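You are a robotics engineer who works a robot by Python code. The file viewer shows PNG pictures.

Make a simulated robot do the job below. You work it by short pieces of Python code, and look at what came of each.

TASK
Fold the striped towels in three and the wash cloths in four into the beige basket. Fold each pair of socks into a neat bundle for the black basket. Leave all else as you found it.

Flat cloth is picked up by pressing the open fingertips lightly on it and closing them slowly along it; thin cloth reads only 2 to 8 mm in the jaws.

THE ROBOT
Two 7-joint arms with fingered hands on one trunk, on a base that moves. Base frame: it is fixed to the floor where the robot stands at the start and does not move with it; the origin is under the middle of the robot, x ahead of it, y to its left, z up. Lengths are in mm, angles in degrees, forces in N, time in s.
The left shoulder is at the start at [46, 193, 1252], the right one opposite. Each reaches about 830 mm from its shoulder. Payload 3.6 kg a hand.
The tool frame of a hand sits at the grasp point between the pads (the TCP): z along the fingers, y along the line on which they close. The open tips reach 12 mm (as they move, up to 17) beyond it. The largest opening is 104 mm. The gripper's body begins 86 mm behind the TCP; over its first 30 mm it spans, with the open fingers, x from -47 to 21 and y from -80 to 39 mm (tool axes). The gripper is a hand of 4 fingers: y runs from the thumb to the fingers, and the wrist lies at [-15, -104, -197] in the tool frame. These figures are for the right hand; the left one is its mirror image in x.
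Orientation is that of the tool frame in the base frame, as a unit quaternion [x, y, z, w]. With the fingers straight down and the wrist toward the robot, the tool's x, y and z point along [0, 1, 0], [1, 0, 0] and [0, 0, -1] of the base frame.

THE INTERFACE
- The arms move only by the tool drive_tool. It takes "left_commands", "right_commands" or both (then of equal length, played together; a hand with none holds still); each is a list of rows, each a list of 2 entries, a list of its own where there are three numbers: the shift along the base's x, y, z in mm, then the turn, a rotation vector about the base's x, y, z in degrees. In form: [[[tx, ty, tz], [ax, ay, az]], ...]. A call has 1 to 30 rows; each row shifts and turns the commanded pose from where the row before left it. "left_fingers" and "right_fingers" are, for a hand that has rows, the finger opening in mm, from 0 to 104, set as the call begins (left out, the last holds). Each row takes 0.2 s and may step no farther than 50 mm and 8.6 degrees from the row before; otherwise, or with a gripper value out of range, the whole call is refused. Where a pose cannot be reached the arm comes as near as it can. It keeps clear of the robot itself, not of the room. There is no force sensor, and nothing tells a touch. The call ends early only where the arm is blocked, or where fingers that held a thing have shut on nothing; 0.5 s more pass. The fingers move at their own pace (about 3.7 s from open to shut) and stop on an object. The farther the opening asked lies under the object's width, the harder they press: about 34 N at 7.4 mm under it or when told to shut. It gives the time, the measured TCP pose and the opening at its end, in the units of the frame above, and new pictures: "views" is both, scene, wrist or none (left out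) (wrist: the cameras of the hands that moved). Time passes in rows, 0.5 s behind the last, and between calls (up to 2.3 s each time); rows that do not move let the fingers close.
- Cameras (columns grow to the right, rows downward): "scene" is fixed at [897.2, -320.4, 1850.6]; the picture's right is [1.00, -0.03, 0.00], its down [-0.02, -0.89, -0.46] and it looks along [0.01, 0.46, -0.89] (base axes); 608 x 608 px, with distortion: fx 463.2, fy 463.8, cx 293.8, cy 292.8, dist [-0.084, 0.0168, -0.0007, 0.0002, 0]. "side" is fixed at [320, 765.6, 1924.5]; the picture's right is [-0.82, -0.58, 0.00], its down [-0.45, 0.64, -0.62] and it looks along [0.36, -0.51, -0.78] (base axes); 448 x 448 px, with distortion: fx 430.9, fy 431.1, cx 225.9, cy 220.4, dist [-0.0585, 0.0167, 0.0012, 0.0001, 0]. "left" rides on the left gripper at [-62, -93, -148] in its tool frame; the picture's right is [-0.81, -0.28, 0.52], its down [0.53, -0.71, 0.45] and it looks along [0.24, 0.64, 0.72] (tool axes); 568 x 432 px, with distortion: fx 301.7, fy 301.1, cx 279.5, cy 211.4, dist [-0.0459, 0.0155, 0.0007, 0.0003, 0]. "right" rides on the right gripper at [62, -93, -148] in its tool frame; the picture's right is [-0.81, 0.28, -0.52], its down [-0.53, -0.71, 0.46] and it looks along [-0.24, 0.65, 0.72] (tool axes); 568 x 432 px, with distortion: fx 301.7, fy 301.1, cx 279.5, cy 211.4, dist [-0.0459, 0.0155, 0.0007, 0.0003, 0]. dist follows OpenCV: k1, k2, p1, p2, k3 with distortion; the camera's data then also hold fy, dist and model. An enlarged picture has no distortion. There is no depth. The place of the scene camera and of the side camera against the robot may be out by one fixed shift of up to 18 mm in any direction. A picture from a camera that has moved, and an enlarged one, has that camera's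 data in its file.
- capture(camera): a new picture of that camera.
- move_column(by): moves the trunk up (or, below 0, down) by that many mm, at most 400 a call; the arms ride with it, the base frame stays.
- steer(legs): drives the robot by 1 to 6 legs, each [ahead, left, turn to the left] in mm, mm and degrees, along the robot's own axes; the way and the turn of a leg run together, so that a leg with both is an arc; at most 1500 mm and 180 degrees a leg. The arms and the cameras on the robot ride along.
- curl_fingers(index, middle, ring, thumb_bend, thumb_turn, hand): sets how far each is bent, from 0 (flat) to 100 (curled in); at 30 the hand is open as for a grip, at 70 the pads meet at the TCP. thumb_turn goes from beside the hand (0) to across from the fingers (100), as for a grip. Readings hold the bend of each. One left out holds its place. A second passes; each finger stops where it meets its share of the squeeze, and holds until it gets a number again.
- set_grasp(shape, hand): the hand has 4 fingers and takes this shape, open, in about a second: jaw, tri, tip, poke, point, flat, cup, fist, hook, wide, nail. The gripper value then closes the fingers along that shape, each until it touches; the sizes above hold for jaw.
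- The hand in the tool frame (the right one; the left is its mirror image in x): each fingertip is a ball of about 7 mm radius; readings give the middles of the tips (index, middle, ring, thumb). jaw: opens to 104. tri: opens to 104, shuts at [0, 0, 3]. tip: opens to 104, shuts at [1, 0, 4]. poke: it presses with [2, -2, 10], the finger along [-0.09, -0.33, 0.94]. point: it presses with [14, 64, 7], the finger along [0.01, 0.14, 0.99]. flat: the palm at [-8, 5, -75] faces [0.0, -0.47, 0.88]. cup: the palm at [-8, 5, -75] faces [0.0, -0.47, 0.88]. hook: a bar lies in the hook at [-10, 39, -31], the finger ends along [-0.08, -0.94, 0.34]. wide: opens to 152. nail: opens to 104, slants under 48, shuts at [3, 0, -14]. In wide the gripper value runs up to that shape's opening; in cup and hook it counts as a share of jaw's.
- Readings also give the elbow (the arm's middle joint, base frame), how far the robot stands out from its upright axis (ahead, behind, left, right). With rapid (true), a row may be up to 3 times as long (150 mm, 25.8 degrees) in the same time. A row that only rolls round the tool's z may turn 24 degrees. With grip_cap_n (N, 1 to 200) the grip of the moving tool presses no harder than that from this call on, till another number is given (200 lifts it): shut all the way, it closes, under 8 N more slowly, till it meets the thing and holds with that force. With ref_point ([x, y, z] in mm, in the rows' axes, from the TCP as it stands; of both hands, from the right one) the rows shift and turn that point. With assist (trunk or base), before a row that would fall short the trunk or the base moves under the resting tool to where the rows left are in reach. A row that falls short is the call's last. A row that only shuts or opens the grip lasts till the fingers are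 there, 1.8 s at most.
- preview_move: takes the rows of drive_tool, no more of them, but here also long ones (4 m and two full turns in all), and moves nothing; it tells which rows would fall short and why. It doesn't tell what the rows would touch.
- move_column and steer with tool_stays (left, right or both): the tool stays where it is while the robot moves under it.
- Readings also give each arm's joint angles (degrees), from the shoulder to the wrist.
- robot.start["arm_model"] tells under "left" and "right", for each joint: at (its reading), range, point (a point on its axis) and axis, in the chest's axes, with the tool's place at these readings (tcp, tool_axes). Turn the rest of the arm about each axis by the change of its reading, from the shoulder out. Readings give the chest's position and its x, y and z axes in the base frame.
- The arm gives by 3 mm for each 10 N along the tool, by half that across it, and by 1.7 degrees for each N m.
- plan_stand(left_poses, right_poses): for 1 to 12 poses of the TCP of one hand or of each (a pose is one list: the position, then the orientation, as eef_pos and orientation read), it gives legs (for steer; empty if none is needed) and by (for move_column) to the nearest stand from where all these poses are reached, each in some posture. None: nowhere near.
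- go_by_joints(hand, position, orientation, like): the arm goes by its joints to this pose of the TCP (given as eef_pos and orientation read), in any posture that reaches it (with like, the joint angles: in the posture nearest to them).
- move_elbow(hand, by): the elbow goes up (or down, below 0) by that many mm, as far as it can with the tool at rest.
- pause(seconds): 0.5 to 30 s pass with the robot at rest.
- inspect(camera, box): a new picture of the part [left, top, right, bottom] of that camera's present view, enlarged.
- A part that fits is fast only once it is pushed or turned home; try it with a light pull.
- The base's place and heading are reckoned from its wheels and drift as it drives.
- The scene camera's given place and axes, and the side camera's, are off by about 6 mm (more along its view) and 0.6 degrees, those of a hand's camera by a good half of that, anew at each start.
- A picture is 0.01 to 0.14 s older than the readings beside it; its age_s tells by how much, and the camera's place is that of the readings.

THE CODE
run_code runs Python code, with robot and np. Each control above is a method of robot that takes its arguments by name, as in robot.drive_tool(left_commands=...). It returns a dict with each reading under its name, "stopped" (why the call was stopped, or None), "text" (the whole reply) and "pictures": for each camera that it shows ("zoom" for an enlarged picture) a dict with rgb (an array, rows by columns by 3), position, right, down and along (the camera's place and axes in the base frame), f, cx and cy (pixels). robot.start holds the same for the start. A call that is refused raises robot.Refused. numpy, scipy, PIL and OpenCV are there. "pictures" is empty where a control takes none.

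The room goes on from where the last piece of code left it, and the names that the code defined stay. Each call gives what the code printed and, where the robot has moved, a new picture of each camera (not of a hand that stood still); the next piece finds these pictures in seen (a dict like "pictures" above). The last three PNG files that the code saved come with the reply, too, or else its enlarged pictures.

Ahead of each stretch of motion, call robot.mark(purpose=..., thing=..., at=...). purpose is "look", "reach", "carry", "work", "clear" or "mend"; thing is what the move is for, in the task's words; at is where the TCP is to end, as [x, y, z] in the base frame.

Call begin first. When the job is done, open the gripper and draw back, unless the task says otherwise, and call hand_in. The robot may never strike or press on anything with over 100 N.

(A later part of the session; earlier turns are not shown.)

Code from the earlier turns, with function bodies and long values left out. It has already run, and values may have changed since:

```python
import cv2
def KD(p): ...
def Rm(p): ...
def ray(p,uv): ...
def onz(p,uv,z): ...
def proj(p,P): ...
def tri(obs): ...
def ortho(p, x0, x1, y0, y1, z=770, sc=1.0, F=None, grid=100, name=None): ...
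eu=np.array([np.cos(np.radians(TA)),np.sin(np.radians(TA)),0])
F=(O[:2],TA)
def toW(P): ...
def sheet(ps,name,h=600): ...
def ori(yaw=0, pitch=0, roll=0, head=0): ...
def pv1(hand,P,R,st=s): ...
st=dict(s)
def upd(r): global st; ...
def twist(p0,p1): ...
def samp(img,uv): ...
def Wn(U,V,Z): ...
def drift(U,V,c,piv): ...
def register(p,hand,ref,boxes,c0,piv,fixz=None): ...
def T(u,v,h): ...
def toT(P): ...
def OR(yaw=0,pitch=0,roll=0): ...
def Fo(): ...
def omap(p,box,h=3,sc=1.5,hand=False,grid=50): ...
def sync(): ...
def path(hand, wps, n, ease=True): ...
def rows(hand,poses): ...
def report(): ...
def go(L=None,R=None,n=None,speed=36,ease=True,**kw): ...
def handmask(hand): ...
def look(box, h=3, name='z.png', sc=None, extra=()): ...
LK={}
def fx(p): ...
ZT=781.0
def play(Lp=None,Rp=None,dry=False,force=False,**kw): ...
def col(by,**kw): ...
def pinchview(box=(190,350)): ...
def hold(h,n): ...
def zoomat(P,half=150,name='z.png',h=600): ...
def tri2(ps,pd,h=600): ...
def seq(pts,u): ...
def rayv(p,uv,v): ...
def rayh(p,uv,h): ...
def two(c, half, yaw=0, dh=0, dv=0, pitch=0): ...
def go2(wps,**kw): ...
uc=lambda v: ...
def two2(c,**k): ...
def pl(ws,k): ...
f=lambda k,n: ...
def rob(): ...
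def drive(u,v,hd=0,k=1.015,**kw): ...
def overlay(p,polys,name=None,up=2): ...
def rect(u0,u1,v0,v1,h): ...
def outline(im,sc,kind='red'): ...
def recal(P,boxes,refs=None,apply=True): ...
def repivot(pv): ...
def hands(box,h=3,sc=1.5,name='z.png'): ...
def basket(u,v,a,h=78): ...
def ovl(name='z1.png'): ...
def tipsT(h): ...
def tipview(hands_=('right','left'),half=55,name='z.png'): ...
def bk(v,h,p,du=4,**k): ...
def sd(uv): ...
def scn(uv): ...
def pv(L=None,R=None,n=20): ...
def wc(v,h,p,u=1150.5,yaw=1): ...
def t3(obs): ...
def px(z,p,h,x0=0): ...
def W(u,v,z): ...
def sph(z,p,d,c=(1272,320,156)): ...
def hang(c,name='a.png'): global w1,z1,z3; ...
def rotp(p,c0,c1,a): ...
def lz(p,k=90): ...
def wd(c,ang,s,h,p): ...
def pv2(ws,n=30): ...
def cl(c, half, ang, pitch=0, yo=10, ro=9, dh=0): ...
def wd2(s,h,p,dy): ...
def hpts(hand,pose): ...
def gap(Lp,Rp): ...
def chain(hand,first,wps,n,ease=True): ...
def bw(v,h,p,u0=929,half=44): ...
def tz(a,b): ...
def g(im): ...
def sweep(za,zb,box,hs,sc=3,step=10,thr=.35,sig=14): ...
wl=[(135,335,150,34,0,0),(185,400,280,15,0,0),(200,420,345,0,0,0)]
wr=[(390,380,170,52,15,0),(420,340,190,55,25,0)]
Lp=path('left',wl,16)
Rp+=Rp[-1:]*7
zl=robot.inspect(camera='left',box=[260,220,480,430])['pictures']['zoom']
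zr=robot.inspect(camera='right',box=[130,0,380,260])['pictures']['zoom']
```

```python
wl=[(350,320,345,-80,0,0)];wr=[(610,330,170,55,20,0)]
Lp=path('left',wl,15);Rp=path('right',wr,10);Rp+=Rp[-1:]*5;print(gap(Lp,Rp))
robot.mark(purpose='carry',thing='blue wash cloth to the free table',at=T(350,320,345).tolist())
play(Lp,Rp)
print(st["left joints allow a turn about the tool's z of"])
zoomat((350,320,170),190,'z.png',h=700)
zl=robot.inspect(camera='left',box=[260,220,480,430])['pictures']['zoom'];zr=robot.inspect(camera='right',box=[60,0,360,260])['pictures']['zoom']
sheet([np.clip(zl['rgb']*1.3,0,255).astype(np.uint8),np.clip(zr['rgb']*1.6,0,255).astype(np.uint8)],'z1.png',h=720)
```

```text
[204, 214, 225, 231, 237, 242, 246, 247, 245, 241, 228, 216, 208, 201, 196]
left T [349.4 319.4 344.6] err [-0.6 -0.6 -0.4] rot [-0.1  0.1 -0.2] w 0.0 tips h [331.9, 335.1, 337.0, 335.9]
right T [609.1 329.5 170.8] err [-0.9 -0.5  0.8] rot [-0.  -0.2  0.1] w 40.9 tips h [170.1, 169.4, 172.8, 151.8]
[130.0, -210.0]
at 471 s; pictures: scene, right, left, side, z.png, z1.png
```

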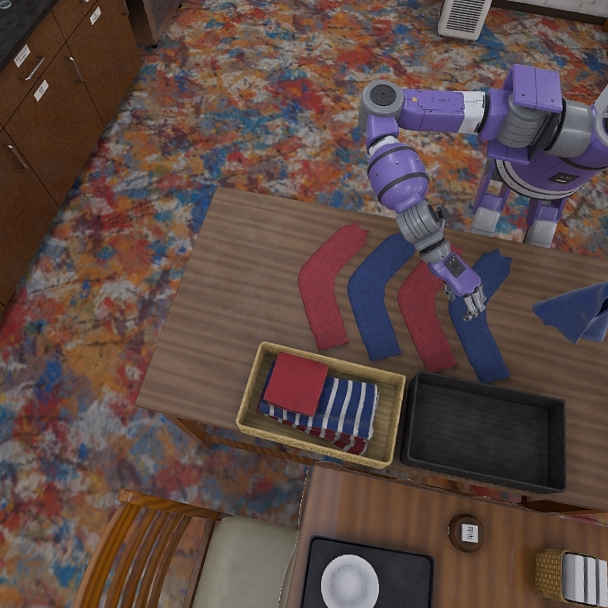

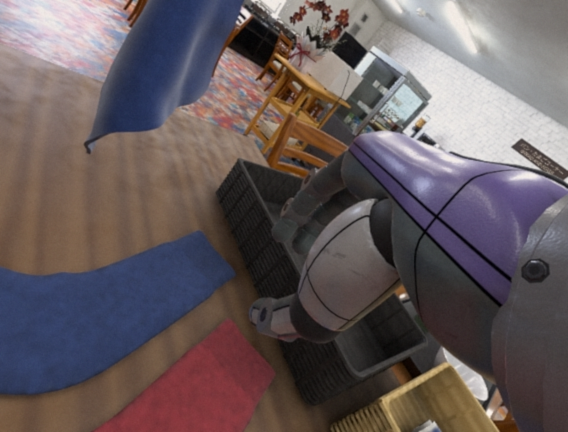

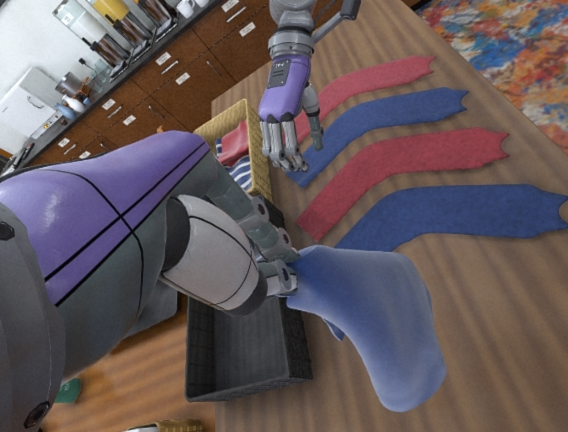

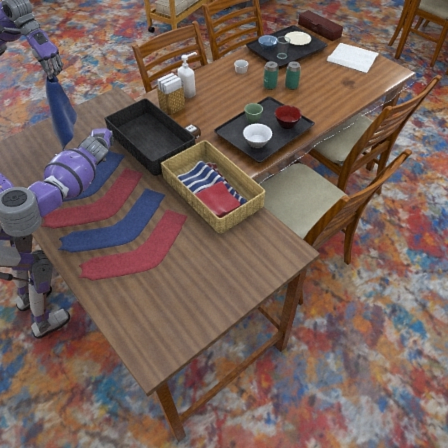

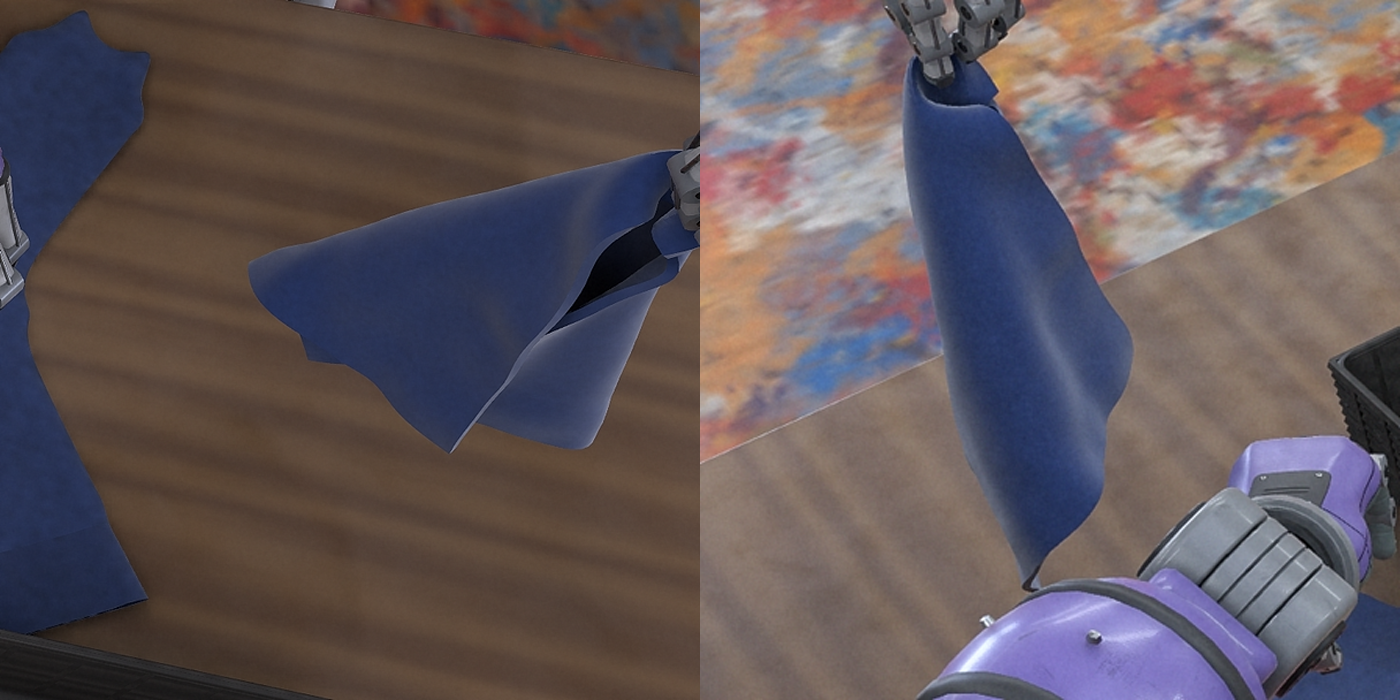

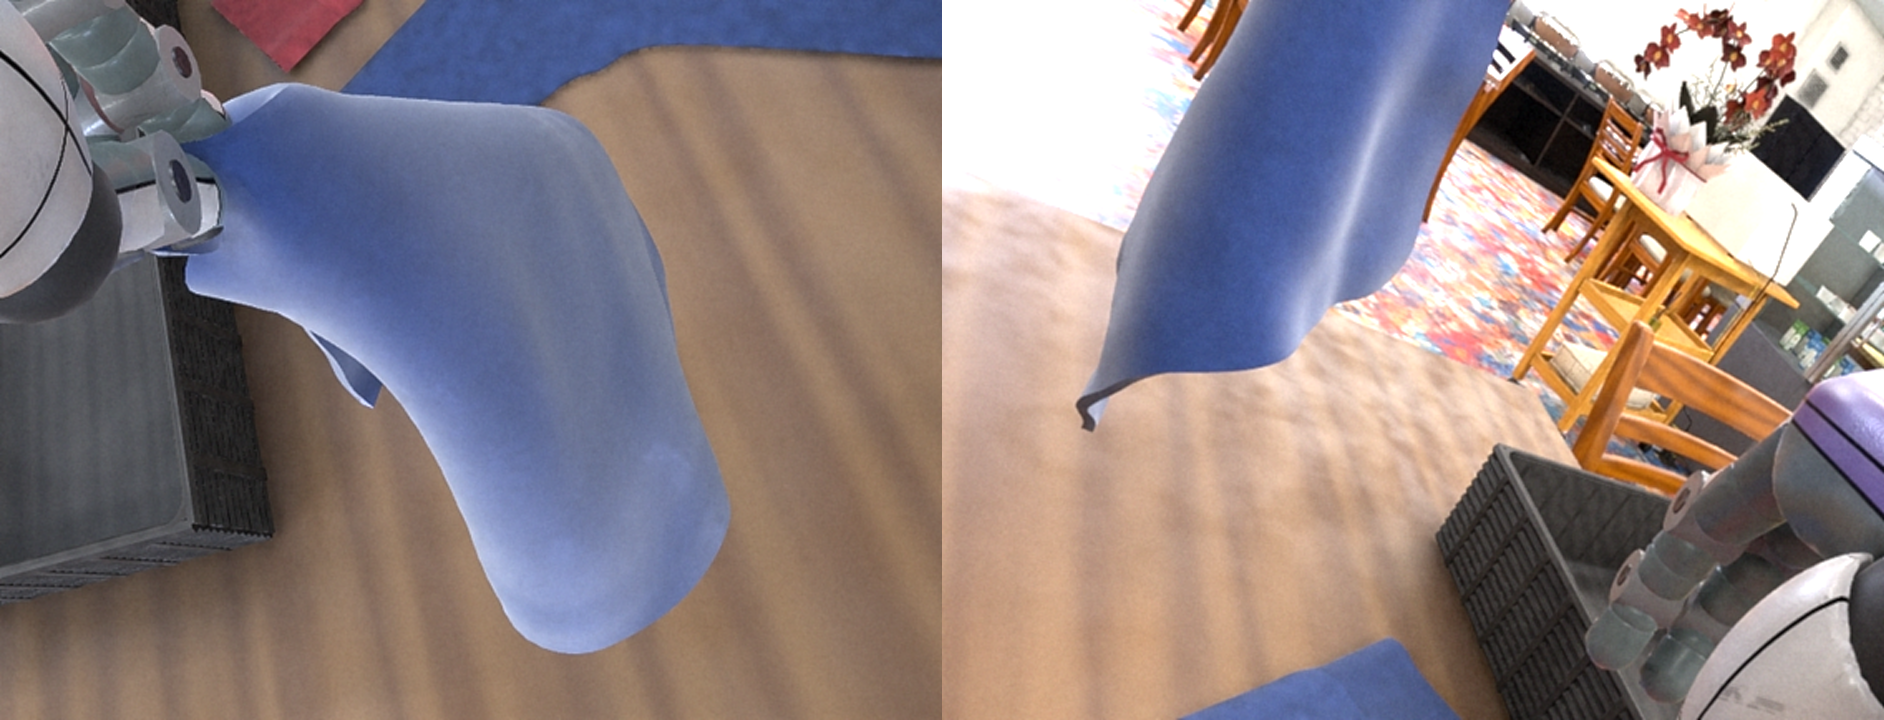

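```python
S=fx(LK['scene']);Sd=fx(LK['side']);w=LK['scene']['rgb'].shape[1]*700/LK['scene']['rgb'].shape[0]
ps=lambda p:(S,px(LK['scene'],p,700));pd=lambda p:(Sd,px(LK['side'],p,700,w));pl_=lambda p:(zl,px(zl,p,720));pr_=lambda p:(zr,px(zr,p,720,942))
print('A',t3([ps((452,453)),pl_((373,408))]), t3([ps((452,453)),pd((1132,352))]))
print('D',t3([ps((308,360)),pr_((1090,430))]))
print('A roll',t3([ps((250,272)),pr_((1230,372))]),t3([ps((250,272)),pd((1075,528))]))
print('flap mid',t3([ps((350,367)),pr_((1335,305))]),t3([ps((350,367)),pd((1106,430))]))
print('C roll',t3([ps((592,440)),pl_((560,652))]))
print('back', [rayh(zl,px(zl,p,720),h) for p,h in (((728,510),90),((660,260),80),((580,115),95),((510,615),120))])
print(toT(st['left_eef_pos']))
```

```text
A (array([343.2, 360.7, 141.3]), [0.3, 0.3]) (array([344.1, 362. , 146.7]), [2.0, 2.0])
D (array([357.5, 269.6,  39.5]), [0.3, 0.3])
A roll (array([434. , 282.1, 134.5]), [3.0, 3.0]) (array([429.5, 276.8, 130.8]), [0.3, 0.3])
flap mid (array([388.9, 325.9, 146. ]), [2.4, 2.4]) (array([385.8, 323. , 140.7]), [2.5, 2.5])
C roll (array([267.9, 329.2, 123.7]), [1.9, 1.9])
back [array([298.2, 270.8,  90. ]), array([379.6, 259.4,  80. ]), array([436.4, 264.2,  95. ]), array([280.5, 340.4, 120. ])]
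[349.36 319.41 344.6 ]
at 471 s; pictures: none, as the robot has not moved
```

```python
a=np.radians(15);p0=np.array([128,258.]);d=np.array([np.cos(a),np.sin(a)])
dw=lambda s,h,y=-42,p=0,r=0,o=0:tuple(p0+d*s+o*np.array([-d[1],d[0]]))+(h,y,p,r)
L1=path('left',[dw(0,322)],10)
Lp=chain('left',L1,[dw(22,282),dw(58,236),dw(105,188)],9)
robot.mark(purpose='work',thing='lay the blue wash cloth open',at=T(*dw(270,30)[:3]).tolist())
play(Lp,None)
zoomat((200,270,70),190,'z.png',h=600)
zl=robot.inspect(camera='left',box=[230,180,520,432])['pictures']['zoom'];zr=robot.inspect(camera='right',box=[20,0,260,220])['pictures']['zoom']
sheet([np.clip(zl['rgb']*1.3,0,255).astype(np.uint8),np.clip(zr['rgb']*1.4,0,255).astype(np.uint8)],'z1.png',h=720)
```

```text
left T [229.4 284.3 187.8] err [-0.1 -0.8 -0.2] rot [-0.1 -0.1 -0.2] w 0.0 tips h [175.1, 178.3, 180.2, 179.1]
right T [609.2 329.6 170.5] err [-0.8 -0.4  0.5] rot [-0.1 -0.1  0.1] w 40.9 tips h [169.8, 169.1, 172.5, 151.6]
at 476 s; pictures: scene, left, side, z.png, z1.png
```

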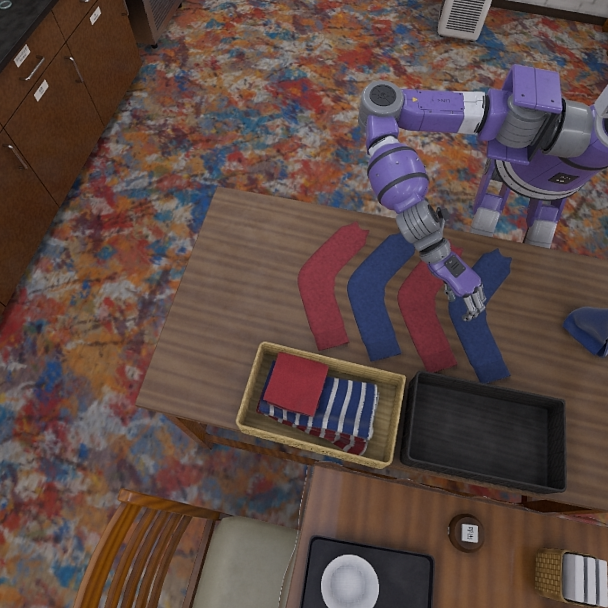

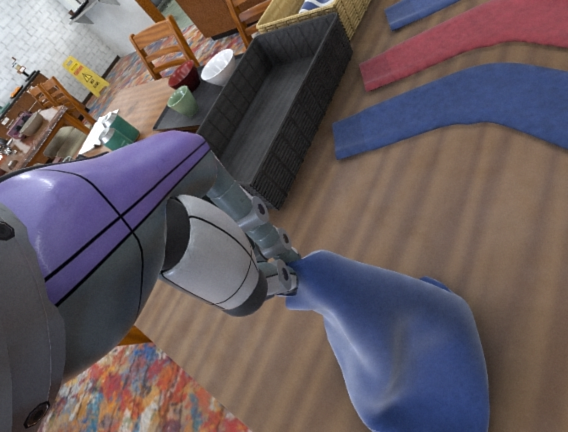

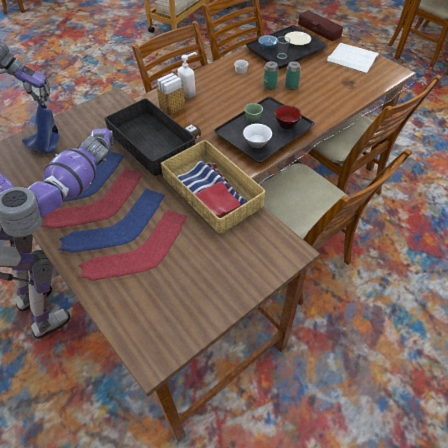

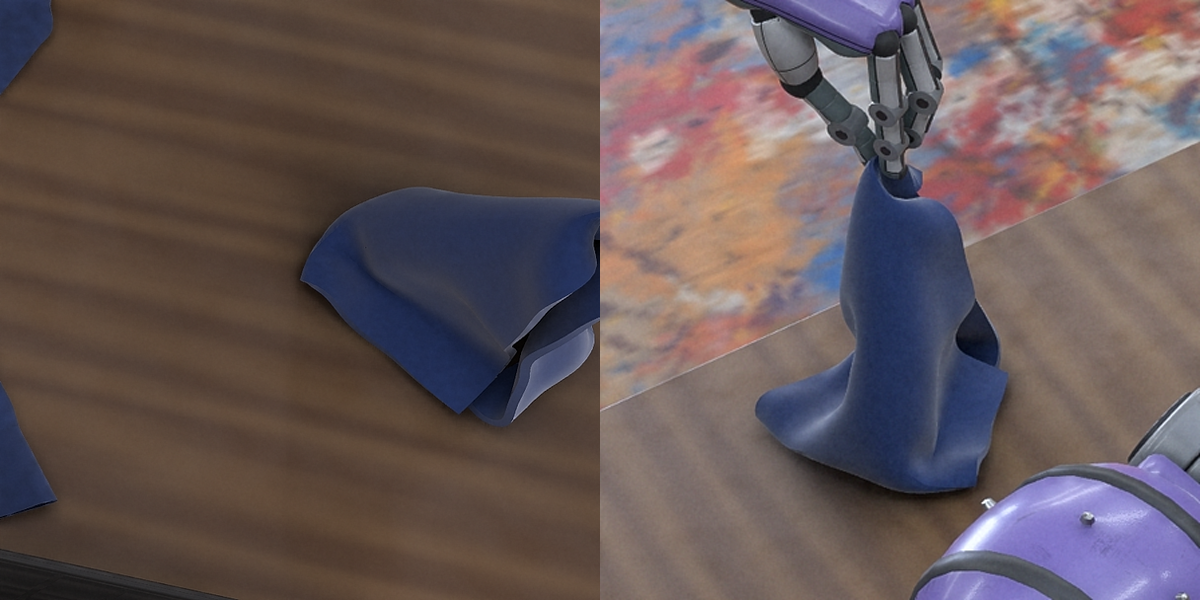

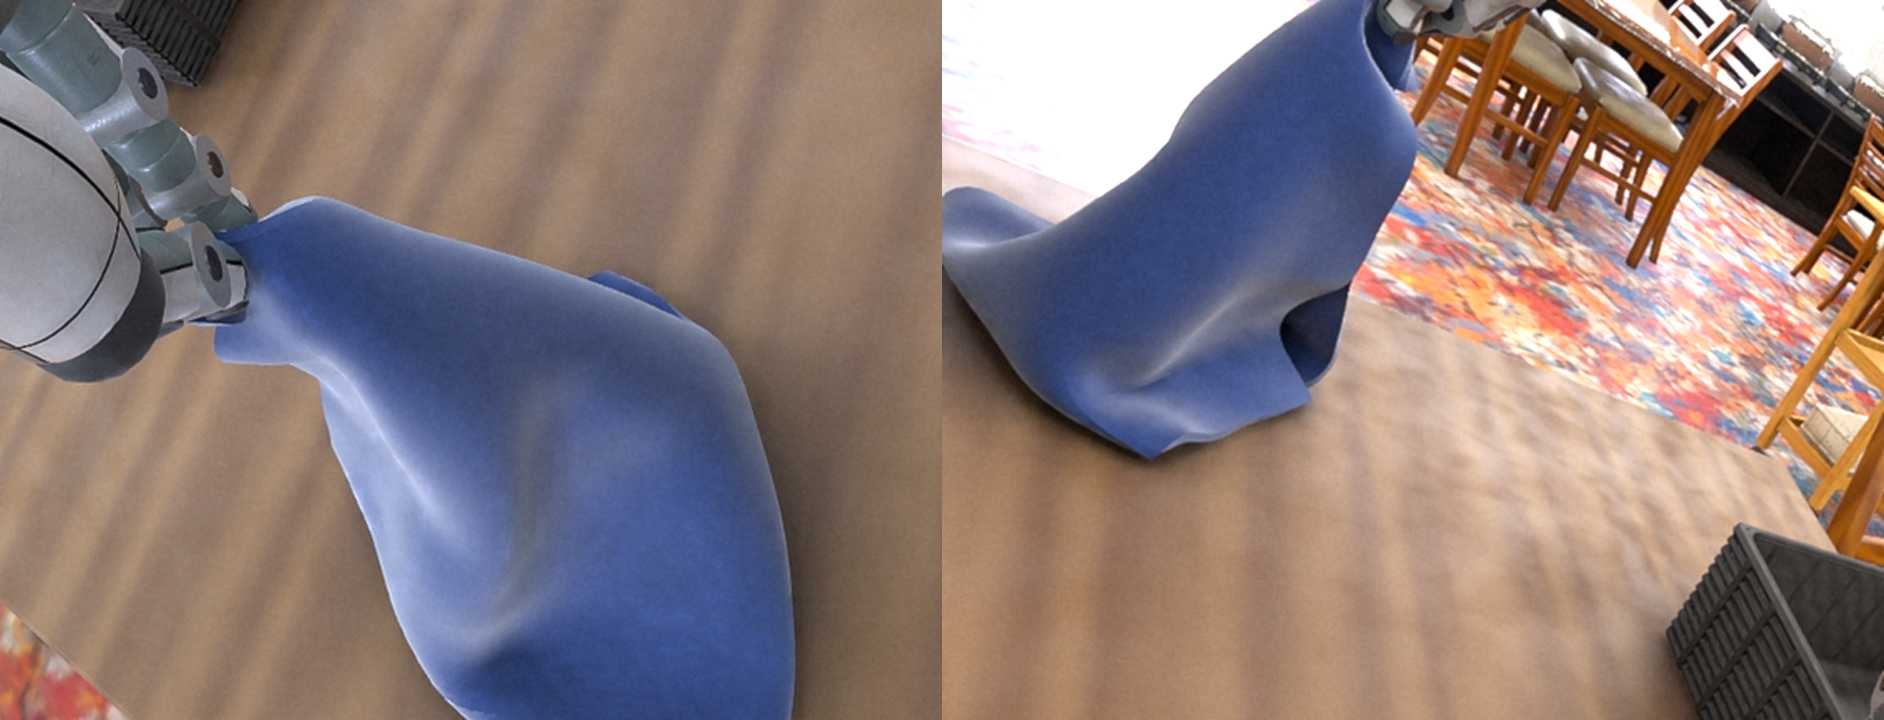

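```python
S=fx(LK['scene']);Sd=fx(LK['side']);w=LK['scene']['rgb'].shape[1]*600/LK['scene']['rgb'].shape[0]
ps=lambda p:(S,px(LK['scene'],p,600));pd=lambda p:(Sd,px(LK['side'],p,600,w))
print('A',t3([ps((460,414)),pr_((1311,401))]), t3([ps((460,414)),pd((1008,373))]))
print('AD',t3([ps((301,279)),pr_((1152,461))]), t3([ps((301,279)),pd((976,487))]))
print('BA base',t3([ps((497,376)),pr_((1287,360))]),t3([ps((516,350)),pr_((1280,325))]))
print('C',t3([ps((503,425)),pr_((1325,375))]))
look((130,350,200,420),h=3.4,name='z.png',sc=2.6,extra=('right',))
```

```text
A (array([207.3, 307.9,  -0.8]), [2.1, 2.1]) (array([209.8, 310.4,   2.4]), [1.3, 1.3])
AD (array([289.6, 244.8,  -0.6]), [0.8, 0.8]) (array([291.1, 246.6,   1.7]), [0.4, 0.4])
BA base (array([198.4, 292. ,  14.8]), [1.5, 1.5]) (array([198.6, 284.1,  32. ]), [2.3, 2.3])
C (array([189.6, 313.2,   6.2]), [1.7, 1.7])
at 476 s; pictures: z.png
```

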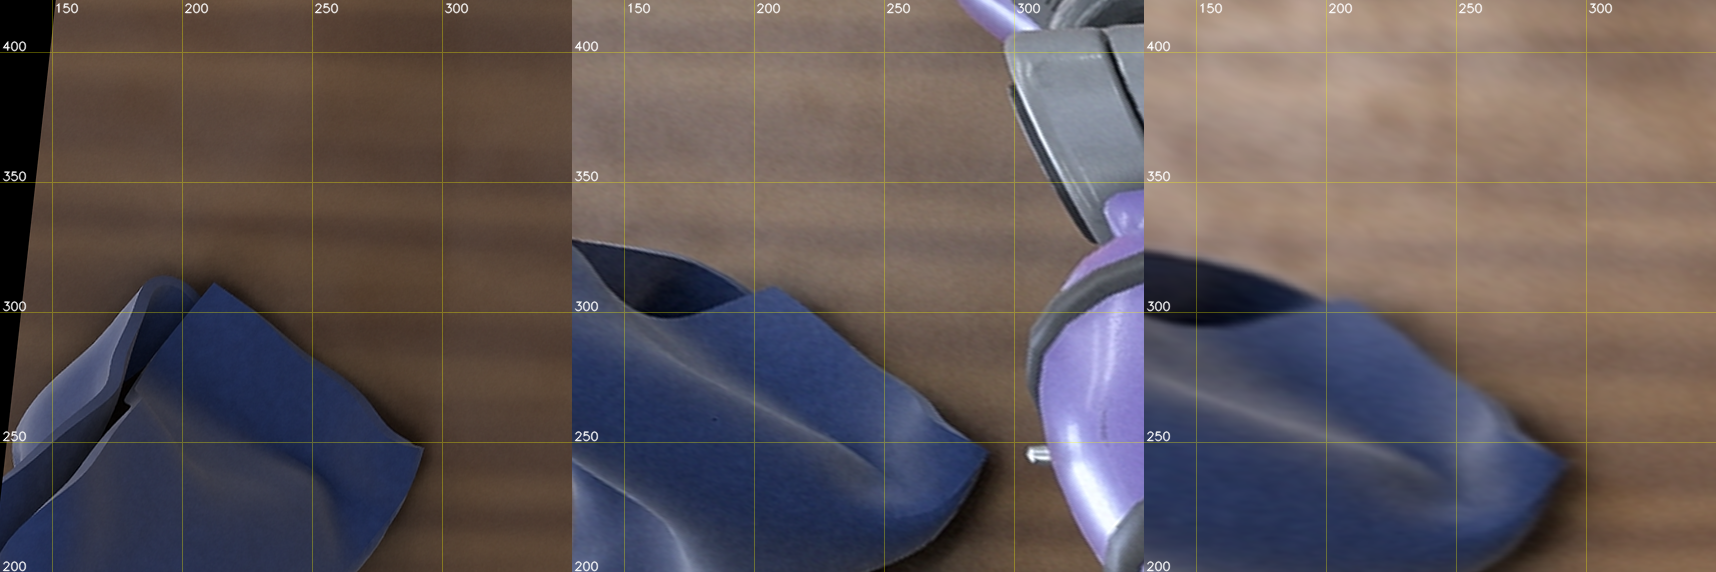

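```python
A=np.array([210,309.]);e1=np.array([0.79,-0.61]);e2=np.array([0.61,0.79])
pA=A+36*e1-15*e2;print(pA)
wl=[(115,228,128,-22,-6,0)];wr=[(430,300,130,53,8,0),(pA[0]+22,pA[1]+18,75,52,0,0)]
Lp=path('left',wl,9);Lp+=Lp[-1:]*5;Rp=path('right',wr,14);print(gap(Lp,Rp),gap(Lp[-1:],[(T(pA[0],pA[1],12),OR(52,0,0))]))
robot.mark(purpose='reach',thing='second corner of the blue wash cloth',at=T(pA[0],pA[1],12.5).tolist())
play(Lp,Rp)
look((110,330,160,380),h=3.4,name='z.png',sc=2.1,extra=('left','right'))
zr=robot.inspect(camera='right',box=[60,130,360,400])['pictures']['zoom'];zoomat((210,280,30),110,'z1.png')
sheet([zr,LK['side']],'z1.png',h=720)
```

```text
[229.29 275.19]
[286, 278, 269, 258, 245, 230, 211, 189, 165, 135, 108, 86, 68, 55] [44]
left T [113.7 228.6 127.9] err [-1.3  0.6 -0.1] rot [-0.1  0.  -0.2] w 0.0 tips h [114.8, 117.7, 120.4, 120.0]
right T [250.8 292.9  75. ] err [-0.5 -0.3  0. ] rot [ 0.  -0.1  0.1] w 40.9 tips h [64.7, 63.8, 67.1, 65.4]
at 479 s; pictures: scene, right, left, side, z.png, z1.png
```

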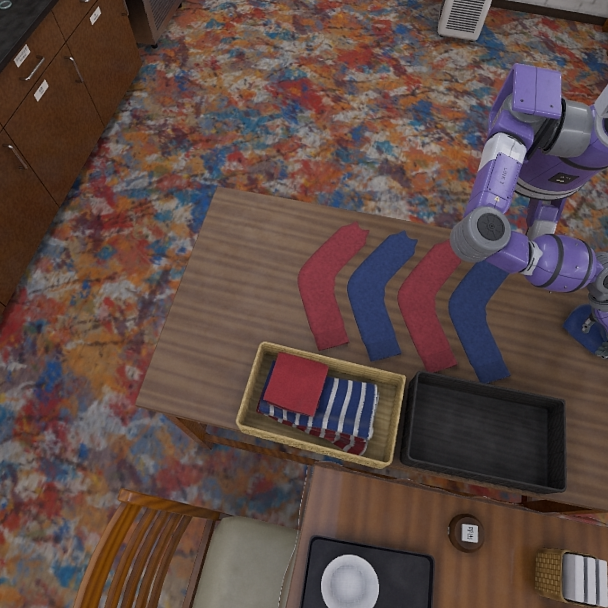

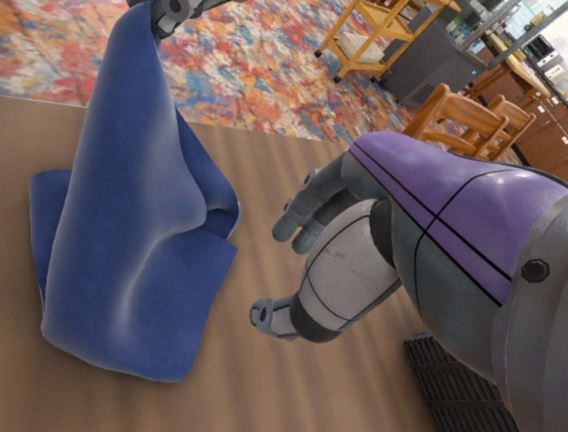

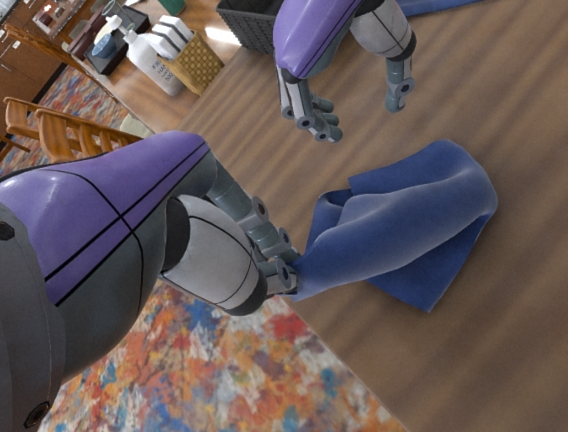

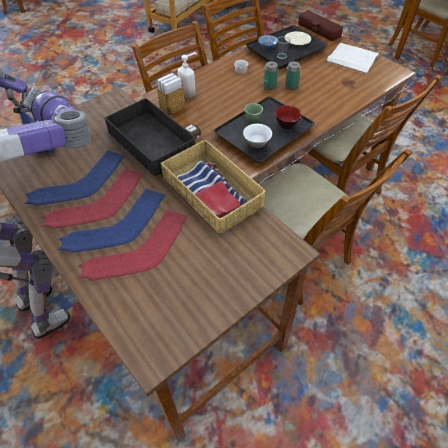

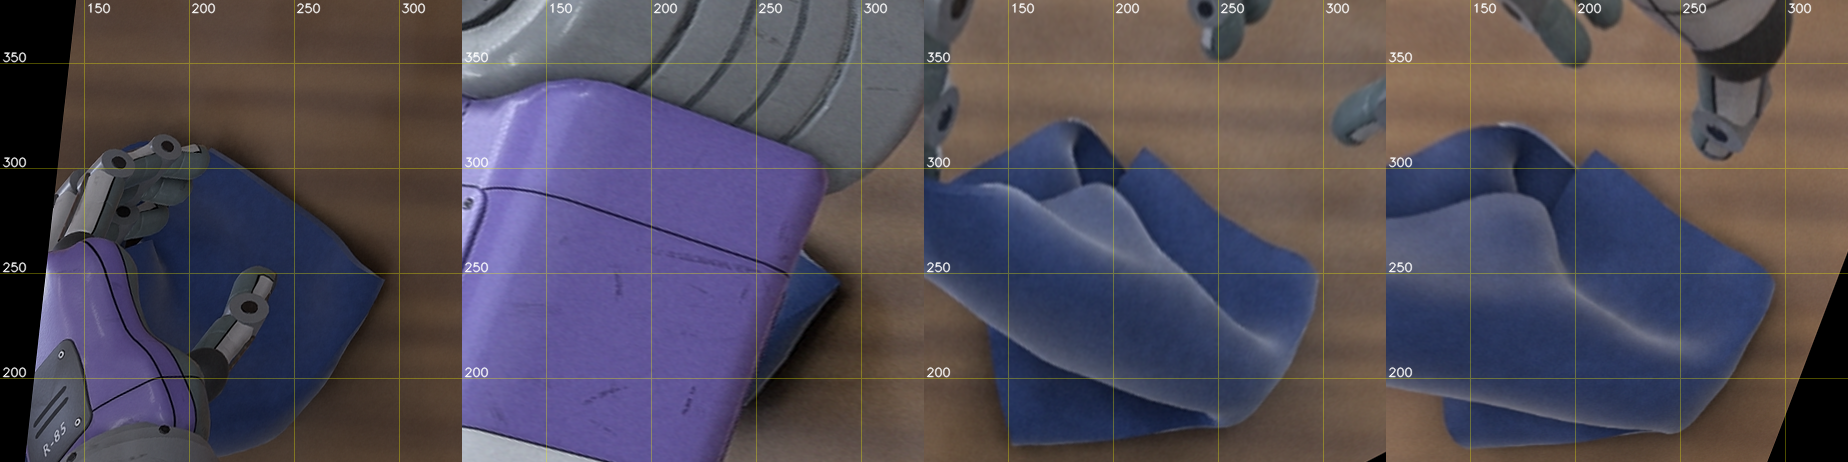

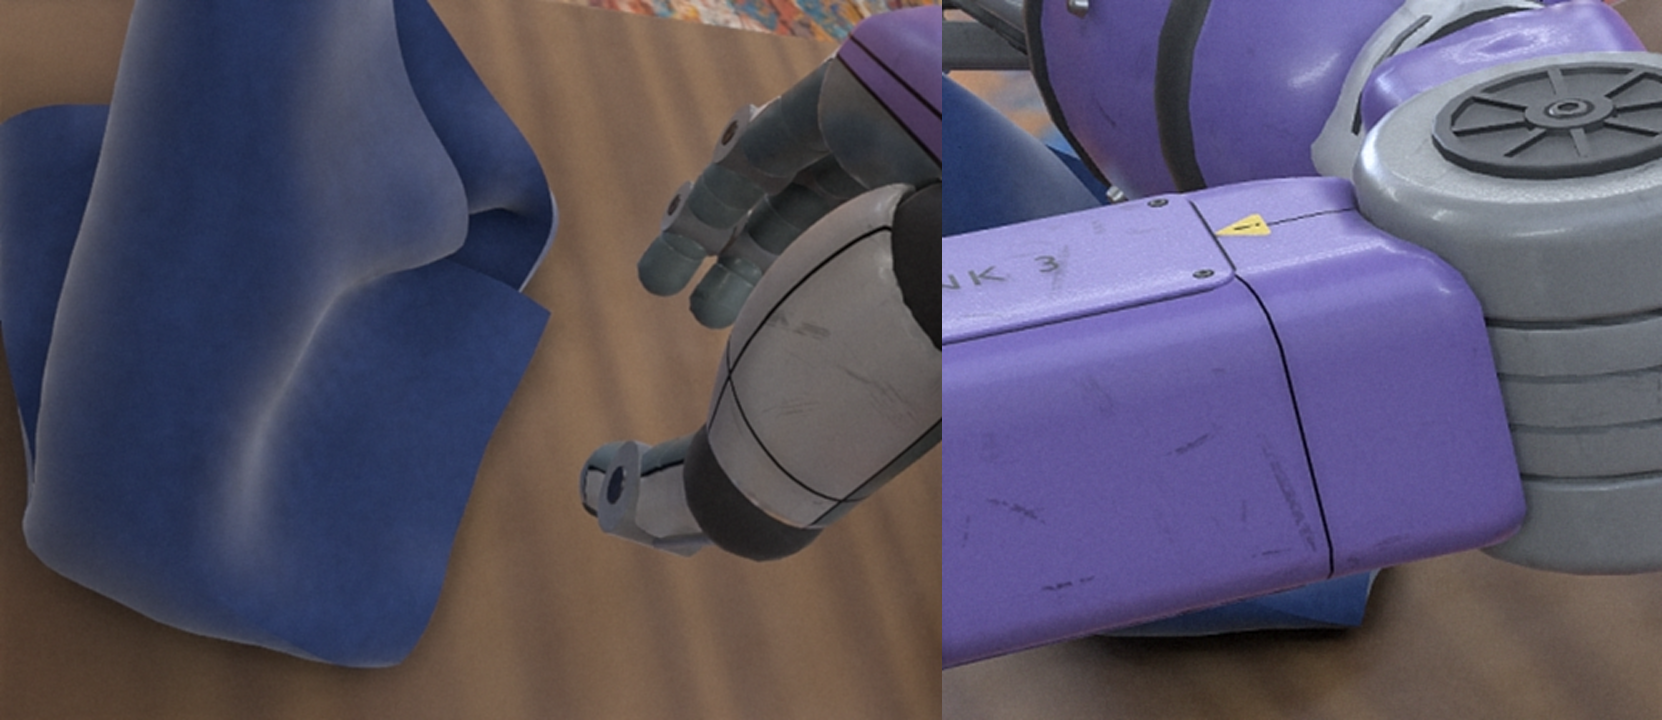

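```python
A=np.array([211,308.]);pA=A+36*e1-14*e2
go(None,[(pA[0]+2,pA[1]+2,35,52,0,0),(pA[0],pA[1],12.6,52,0,0)],n=6)
print([t.round(1) for t in tipsT('right')])
z0=robot.inspect(camera='right',box=[160,170,380,380])['pictures']['zoom']
robot.mark(purpose='work',thing='pinch the second corner of the blue wash cloth',at=T(pA[0],pA[1],12).tolist())
go(None,[(pA[0],pA[1],12.0,52,0,0)],n=10,rf=0)
print([t.round(1) for t in tipsT('right')])
z1=robot.inspect(camera='right',box=[160,170,380,380])['pictures']['zoom'];z2=robot.inspect(camera='left',box=[310,110,450,240])['pictures']['zoom']
sheet([z0,z1,z2],'z1.png',h=490)
```

```text
left T [113.7 228.3 128. ] err [-1.3  0.3  0. ] rot [-0.1  0.  -0.1] w 0.0 tips h [114.9, 117.8, 120.5, 120.1]
right T [229.6 275.3  14.6] err [-1.3  0.3  2. ] rot [-0.1 -0.3  0.1] w 41.2 tips h [4.3, 3.5, 6.8, 4.9]
[array([204.7, 287.9,  11.3]), array([214.6, 301.1,  10.5]), array([223.9, 314.7,  13.8]), array([251.4, 258.4,  11.9])]
left T [113.6 228.4 128. ] err [-1.4  0.4  0. ] rot [-0.1  0.  -0.1] w 0.0 tips h [114.9, 117.8, 120.5, 120.1]
right T [229.3 275.6  15.4] err [-1.6  0.6  3.4] rot [-0.2 -0.3  0.1] w 0.0 tips h [2.9, 4.4, 7.9, 4.7]
[array([220.7, 274.5,   9.9]), array([233.3, 286.8,  11.4]), array([246.9, 296.6,  14.9]), array([237.6, 270.4,  11.7])]
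at 485 s; pictures: scene, right, side, z1.png
```

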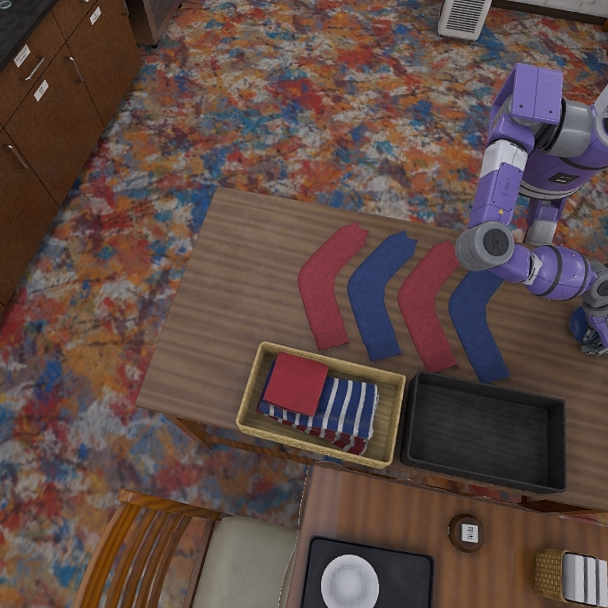

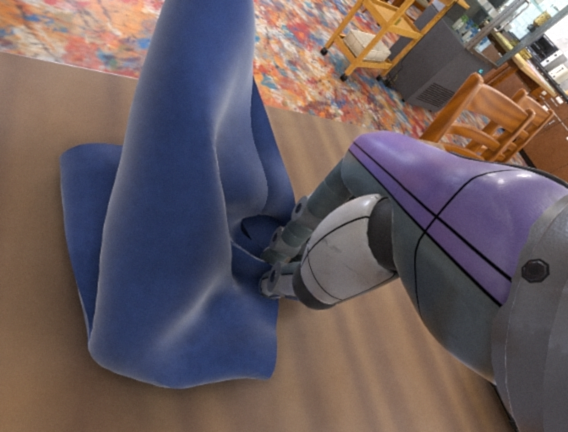

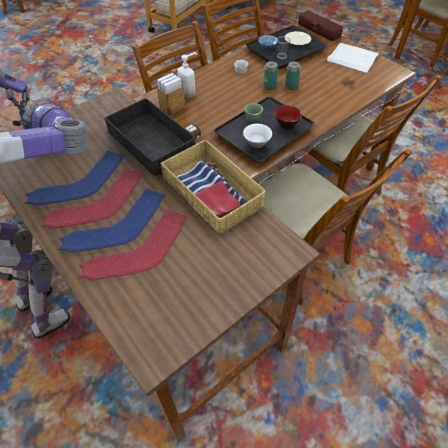

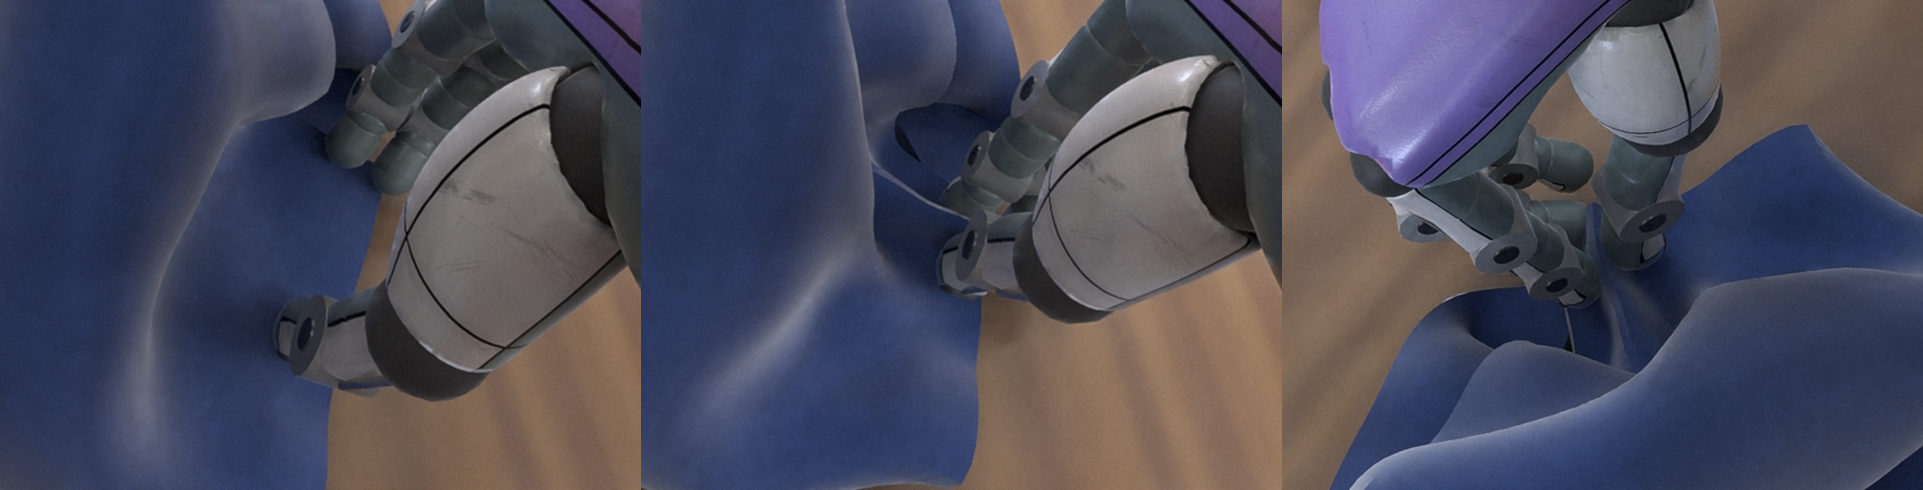

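```python
wl=[(112,230,140,-15,-5,0),(128,250,205,15,-2,0),(160,284,255,40,0,0)];wr=[(234,282,55,52,0,0),(266,368,170,52,0,0),(288,448,255,52,0,0)]
Lp=path('left',wl,16);Rp=path('right',wr,16);print(gap(Lp,Rp));print([round(np.linalg.norm(a[0]-b[0])) for a,b in zip(Lp,Rp)])
robot.mark(purpose='work',thing='hang the blue wash cloth from two corners',at=T(288,448,255).tolist())
play(Lp,Rp)
zoomat((225,365,130),190,'z.png',h=700)
```

```text
[45, 46, 48, 52, 60, 70, 81, 86, 83, 79, 74, 70, 66, 63, 61, 59]
[167, 163, 160, 157, 158, 161, 167, 174, 181, 187, 192, 196, 200, 203, 206, 208]
Traceback (most recent call last):
  File "code200", line 4, in <module>
    play(Lp,Rp)
    ~~~~^^^^^^^
  File "code29", line 10, in play
    if 'every row' not in t: raise RuntimeError('not in reach: '+' | '.join(l for l in t.split('\n') if 'fingertips' not in l))
                             ^^^^^^^^^^^^^^^^^^^^^^^^^^^^^^^^^^^^^^^^^^^^^^^^^^^^^^^^^^^^^^^^^^^^^^^^^^^^^^^^^^^^^^^^^^^^^^^^^^
RuntimeError: not in reach: left hand would fall short: row 1, 3, 4, 5, 6, 7, 8, 9 (row 1: joint 4 at its end (1 is at the shoulder); short by 4.0 mm and 2.0 degrees; another posture of the arm reaches the last pose; with assist the robot looks for a place from which the rows are in reach)
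at 485 s; pictures: scene, side
```

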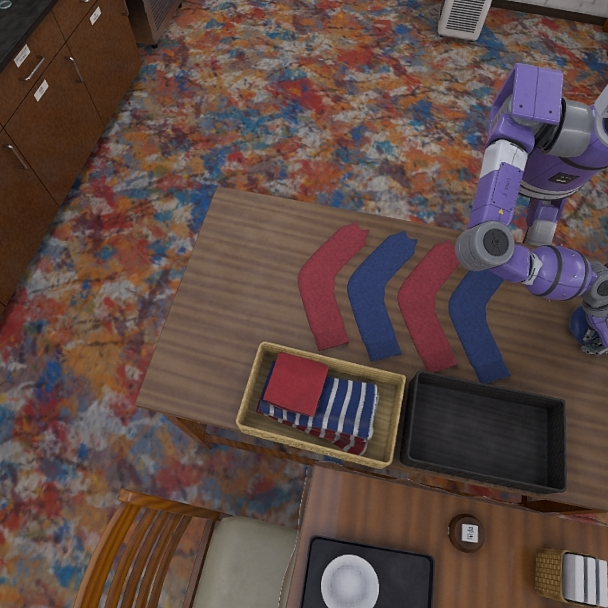

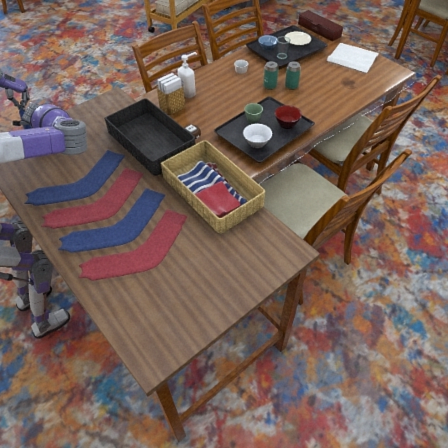

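```python
wl=[(112,250,140,-15,-7,0),(120,280,205,15,-4,0),(135,302,255,38,0,0)];wr=[(234,282,50,52,0,0),(262,375,165,50,0,0),(275,457,255,48,0,0)]
Lp=path('left',wl,16);Rp=path('right',wr,16);print(gap(Lp,Rp));print([round(np.linalg.norm(a[0]-b[0])) for a,b in zip(Lp,Rp)])
robot.mark(purpose='work',thing='hang the blue wash cloth from two corners',at=T(275,457,255).tolist())
play(Lp,Rp)
zoomat((205,380,130),190,'z.png',h=700)
```

```text
[43, 41, 42, 47, 54, 64, 75, 79, 75, 69, 64, 61, 58, 57, 56, 56]
[165, 160, 155, 152, 152, 155, 160, 167, 174, 180, 185, 191, 196, 201, 206, 209]
left T [133.8 301.5 255. ] err [-1.2 -0.5 -0. ] rot [-0.  -0.  -0.1] w 0.0 tips h [242.6, 244.6, 247.4, 245.9]
right T [273.9 456.2 254.4] err [-1.1 -0.8 -0.6] rot [-0.2 -0.1  0.2] w 0.0 tips h [241.8, 243.4, 247.0, 243.8]
at 489 s; pictures: scene, right, left, side, z.png
```

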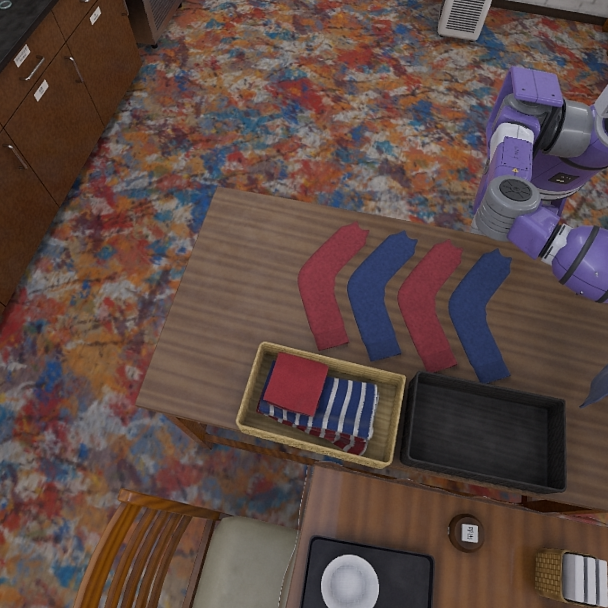

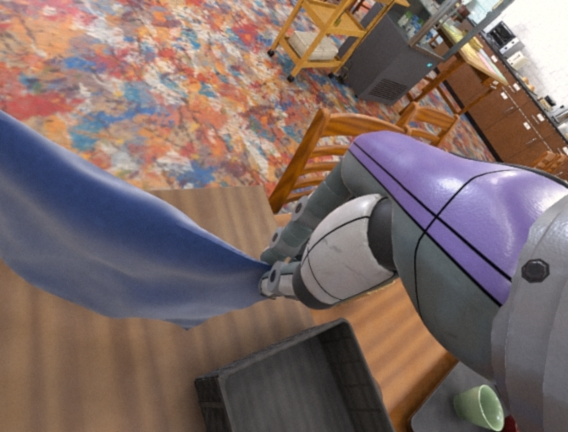

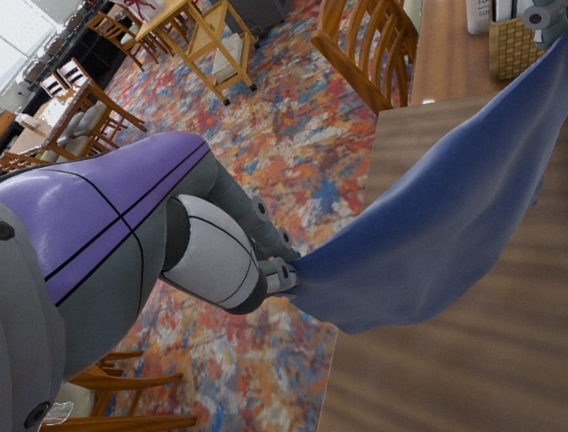

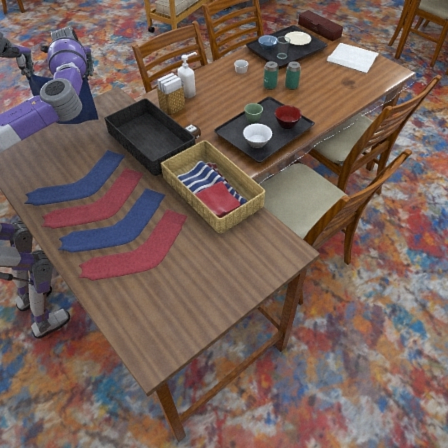

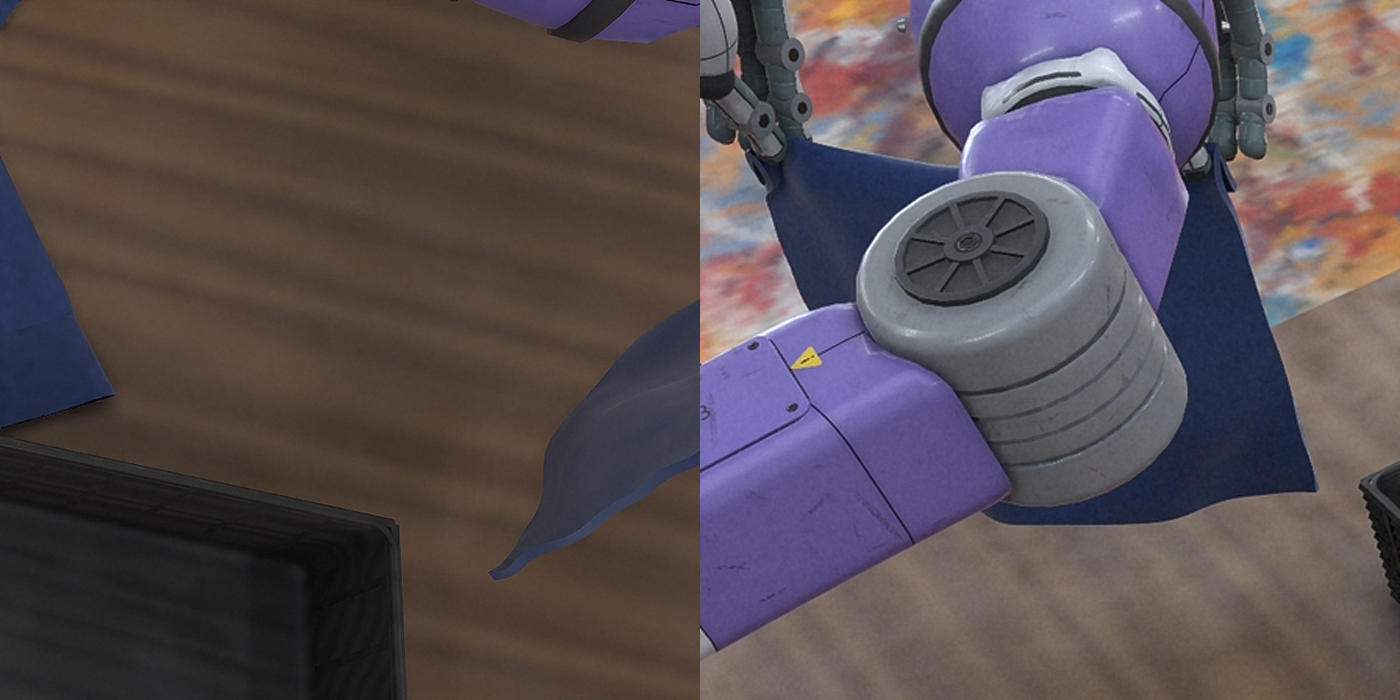

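```python
M=np.array([215,362.]);al=48
fv=np.array([-np.sin(np.radians(al)),np.cos(np.radians(al))]);ev=np.array([fv[1],-fv[0]])
def pw(s,h,p,half=108,sl=0,sr=0,o=0,yl=38):
    return tuple(M+(s+sl)*fv+(o-half)*ev)+(h,yl,p,0),tuple(M+(s+sr)*fv+(o+half)*ev)+(h,al,p,0)
w1=[pw(78,228,8)];w2=[pw(66,206,8),pw(36,178,3),pw(-5,143,-5),pw(-60,104,-13)]
Lp=chain('left',path('left',[w[0] for w in w1],5),[w[0] for w in w2],12);Rp=chain('right',path('right',[w[1] for w in w1],5),[w[1] for w in w2],12)
print(gap(Lp,Rp))
robot.mark(purpose='work',thing='fold the blue wash cloth in half',at=T(*pw(30,16,0)[1][:3]).tolist())
play(Lp,Rp)
look((60,380,220,540),h=3.4,name='z.png',sc=1.5,extra=('left','right'))
```

```text
Traceback (most recent call last):
  File "code202", line 6, in <module>
    Lp=chain('left',path('left',[w[0] for w in w1],5),[w[0] for w in w2],12);Rp=chain('right',path('right',[w[1] for w in w1],5),[w[1] for w in w2],12)
                    ~~~~^^^^^^^^^^^^^^^^^^^^^^^^^^^^^
  File "code13", line 20, in path
    Ps=[cmd[hand][0]]+[T(*w[:3]) for w in wps];Rs=[cmd[hand][1]]+[OR(*w[3:]) for w in wps]
                       ~^^^^^^^^
  File "code13", line 4, in T
    a,b=drift(u,v,CAL['c'],CAL['piv']); return W(a,b,ZT+h)
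                                               ~^^^^^^^^^^
  File "code120", line 1, in W
    def W(u,v,z): return O+u*eu+v*ev+np.array([0,0,z])
                         ~~~~~~^~~~~
ValueError: operands could not be broadcast together with shapes (3,) (2,)
at 489 s; pictures: none, as the robot has not moved
```

```python
Ev=ev.copy();Fv=fv.copy()
ev=np.array([-eu[1],eu[0],0.])
print(eu,ev,F,toT(st['left_eef_pos']),toT(st['right_eef_pos']),toT(T(100,200,30)))
import types
used=set()
for k,o in list(globals().items()):
    if isinstance(o,types.FunctionType) and o.__globals__ is globals():
        def names(c):
            s=set(c.co_names)
            for x in c.co_consts:
                if hasattr(x,'co_names'): s|=names(x)
            return s
        used|={n for n in names(o.__code__) if n in globals() and not isinstance(globals()[n],(types.FunctionType,types.ModuleType,type))}
print(sorted(used))
```

```text
[-0.97  0.24  0.  ] [-0.24 -0.97  0.  ] (array([1950.38,  288.5 ]), 166.0) [133.78 301.47 255.  ] [273.91 456.24 254.4 ] [100. 200.  30.]
['BB', 'CAL', 'F', 'HEAD', 'KB', 'LK', 'M', 'O', 'S', 'Sd', 'TA', 'TZ', 'ZF', 'ZT', 'al', 'ang', 'c', 'cmd', 'd', 'eu', 'ev', 'fv', 'hl', 'hw', 'p0', 'robot', 'sc0', 'sd0', 'st', 'w', 'w1', 'z1', 'z3', 'zl', 'zr']
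at 489 s; pictures: none, as the robot has not moved
```

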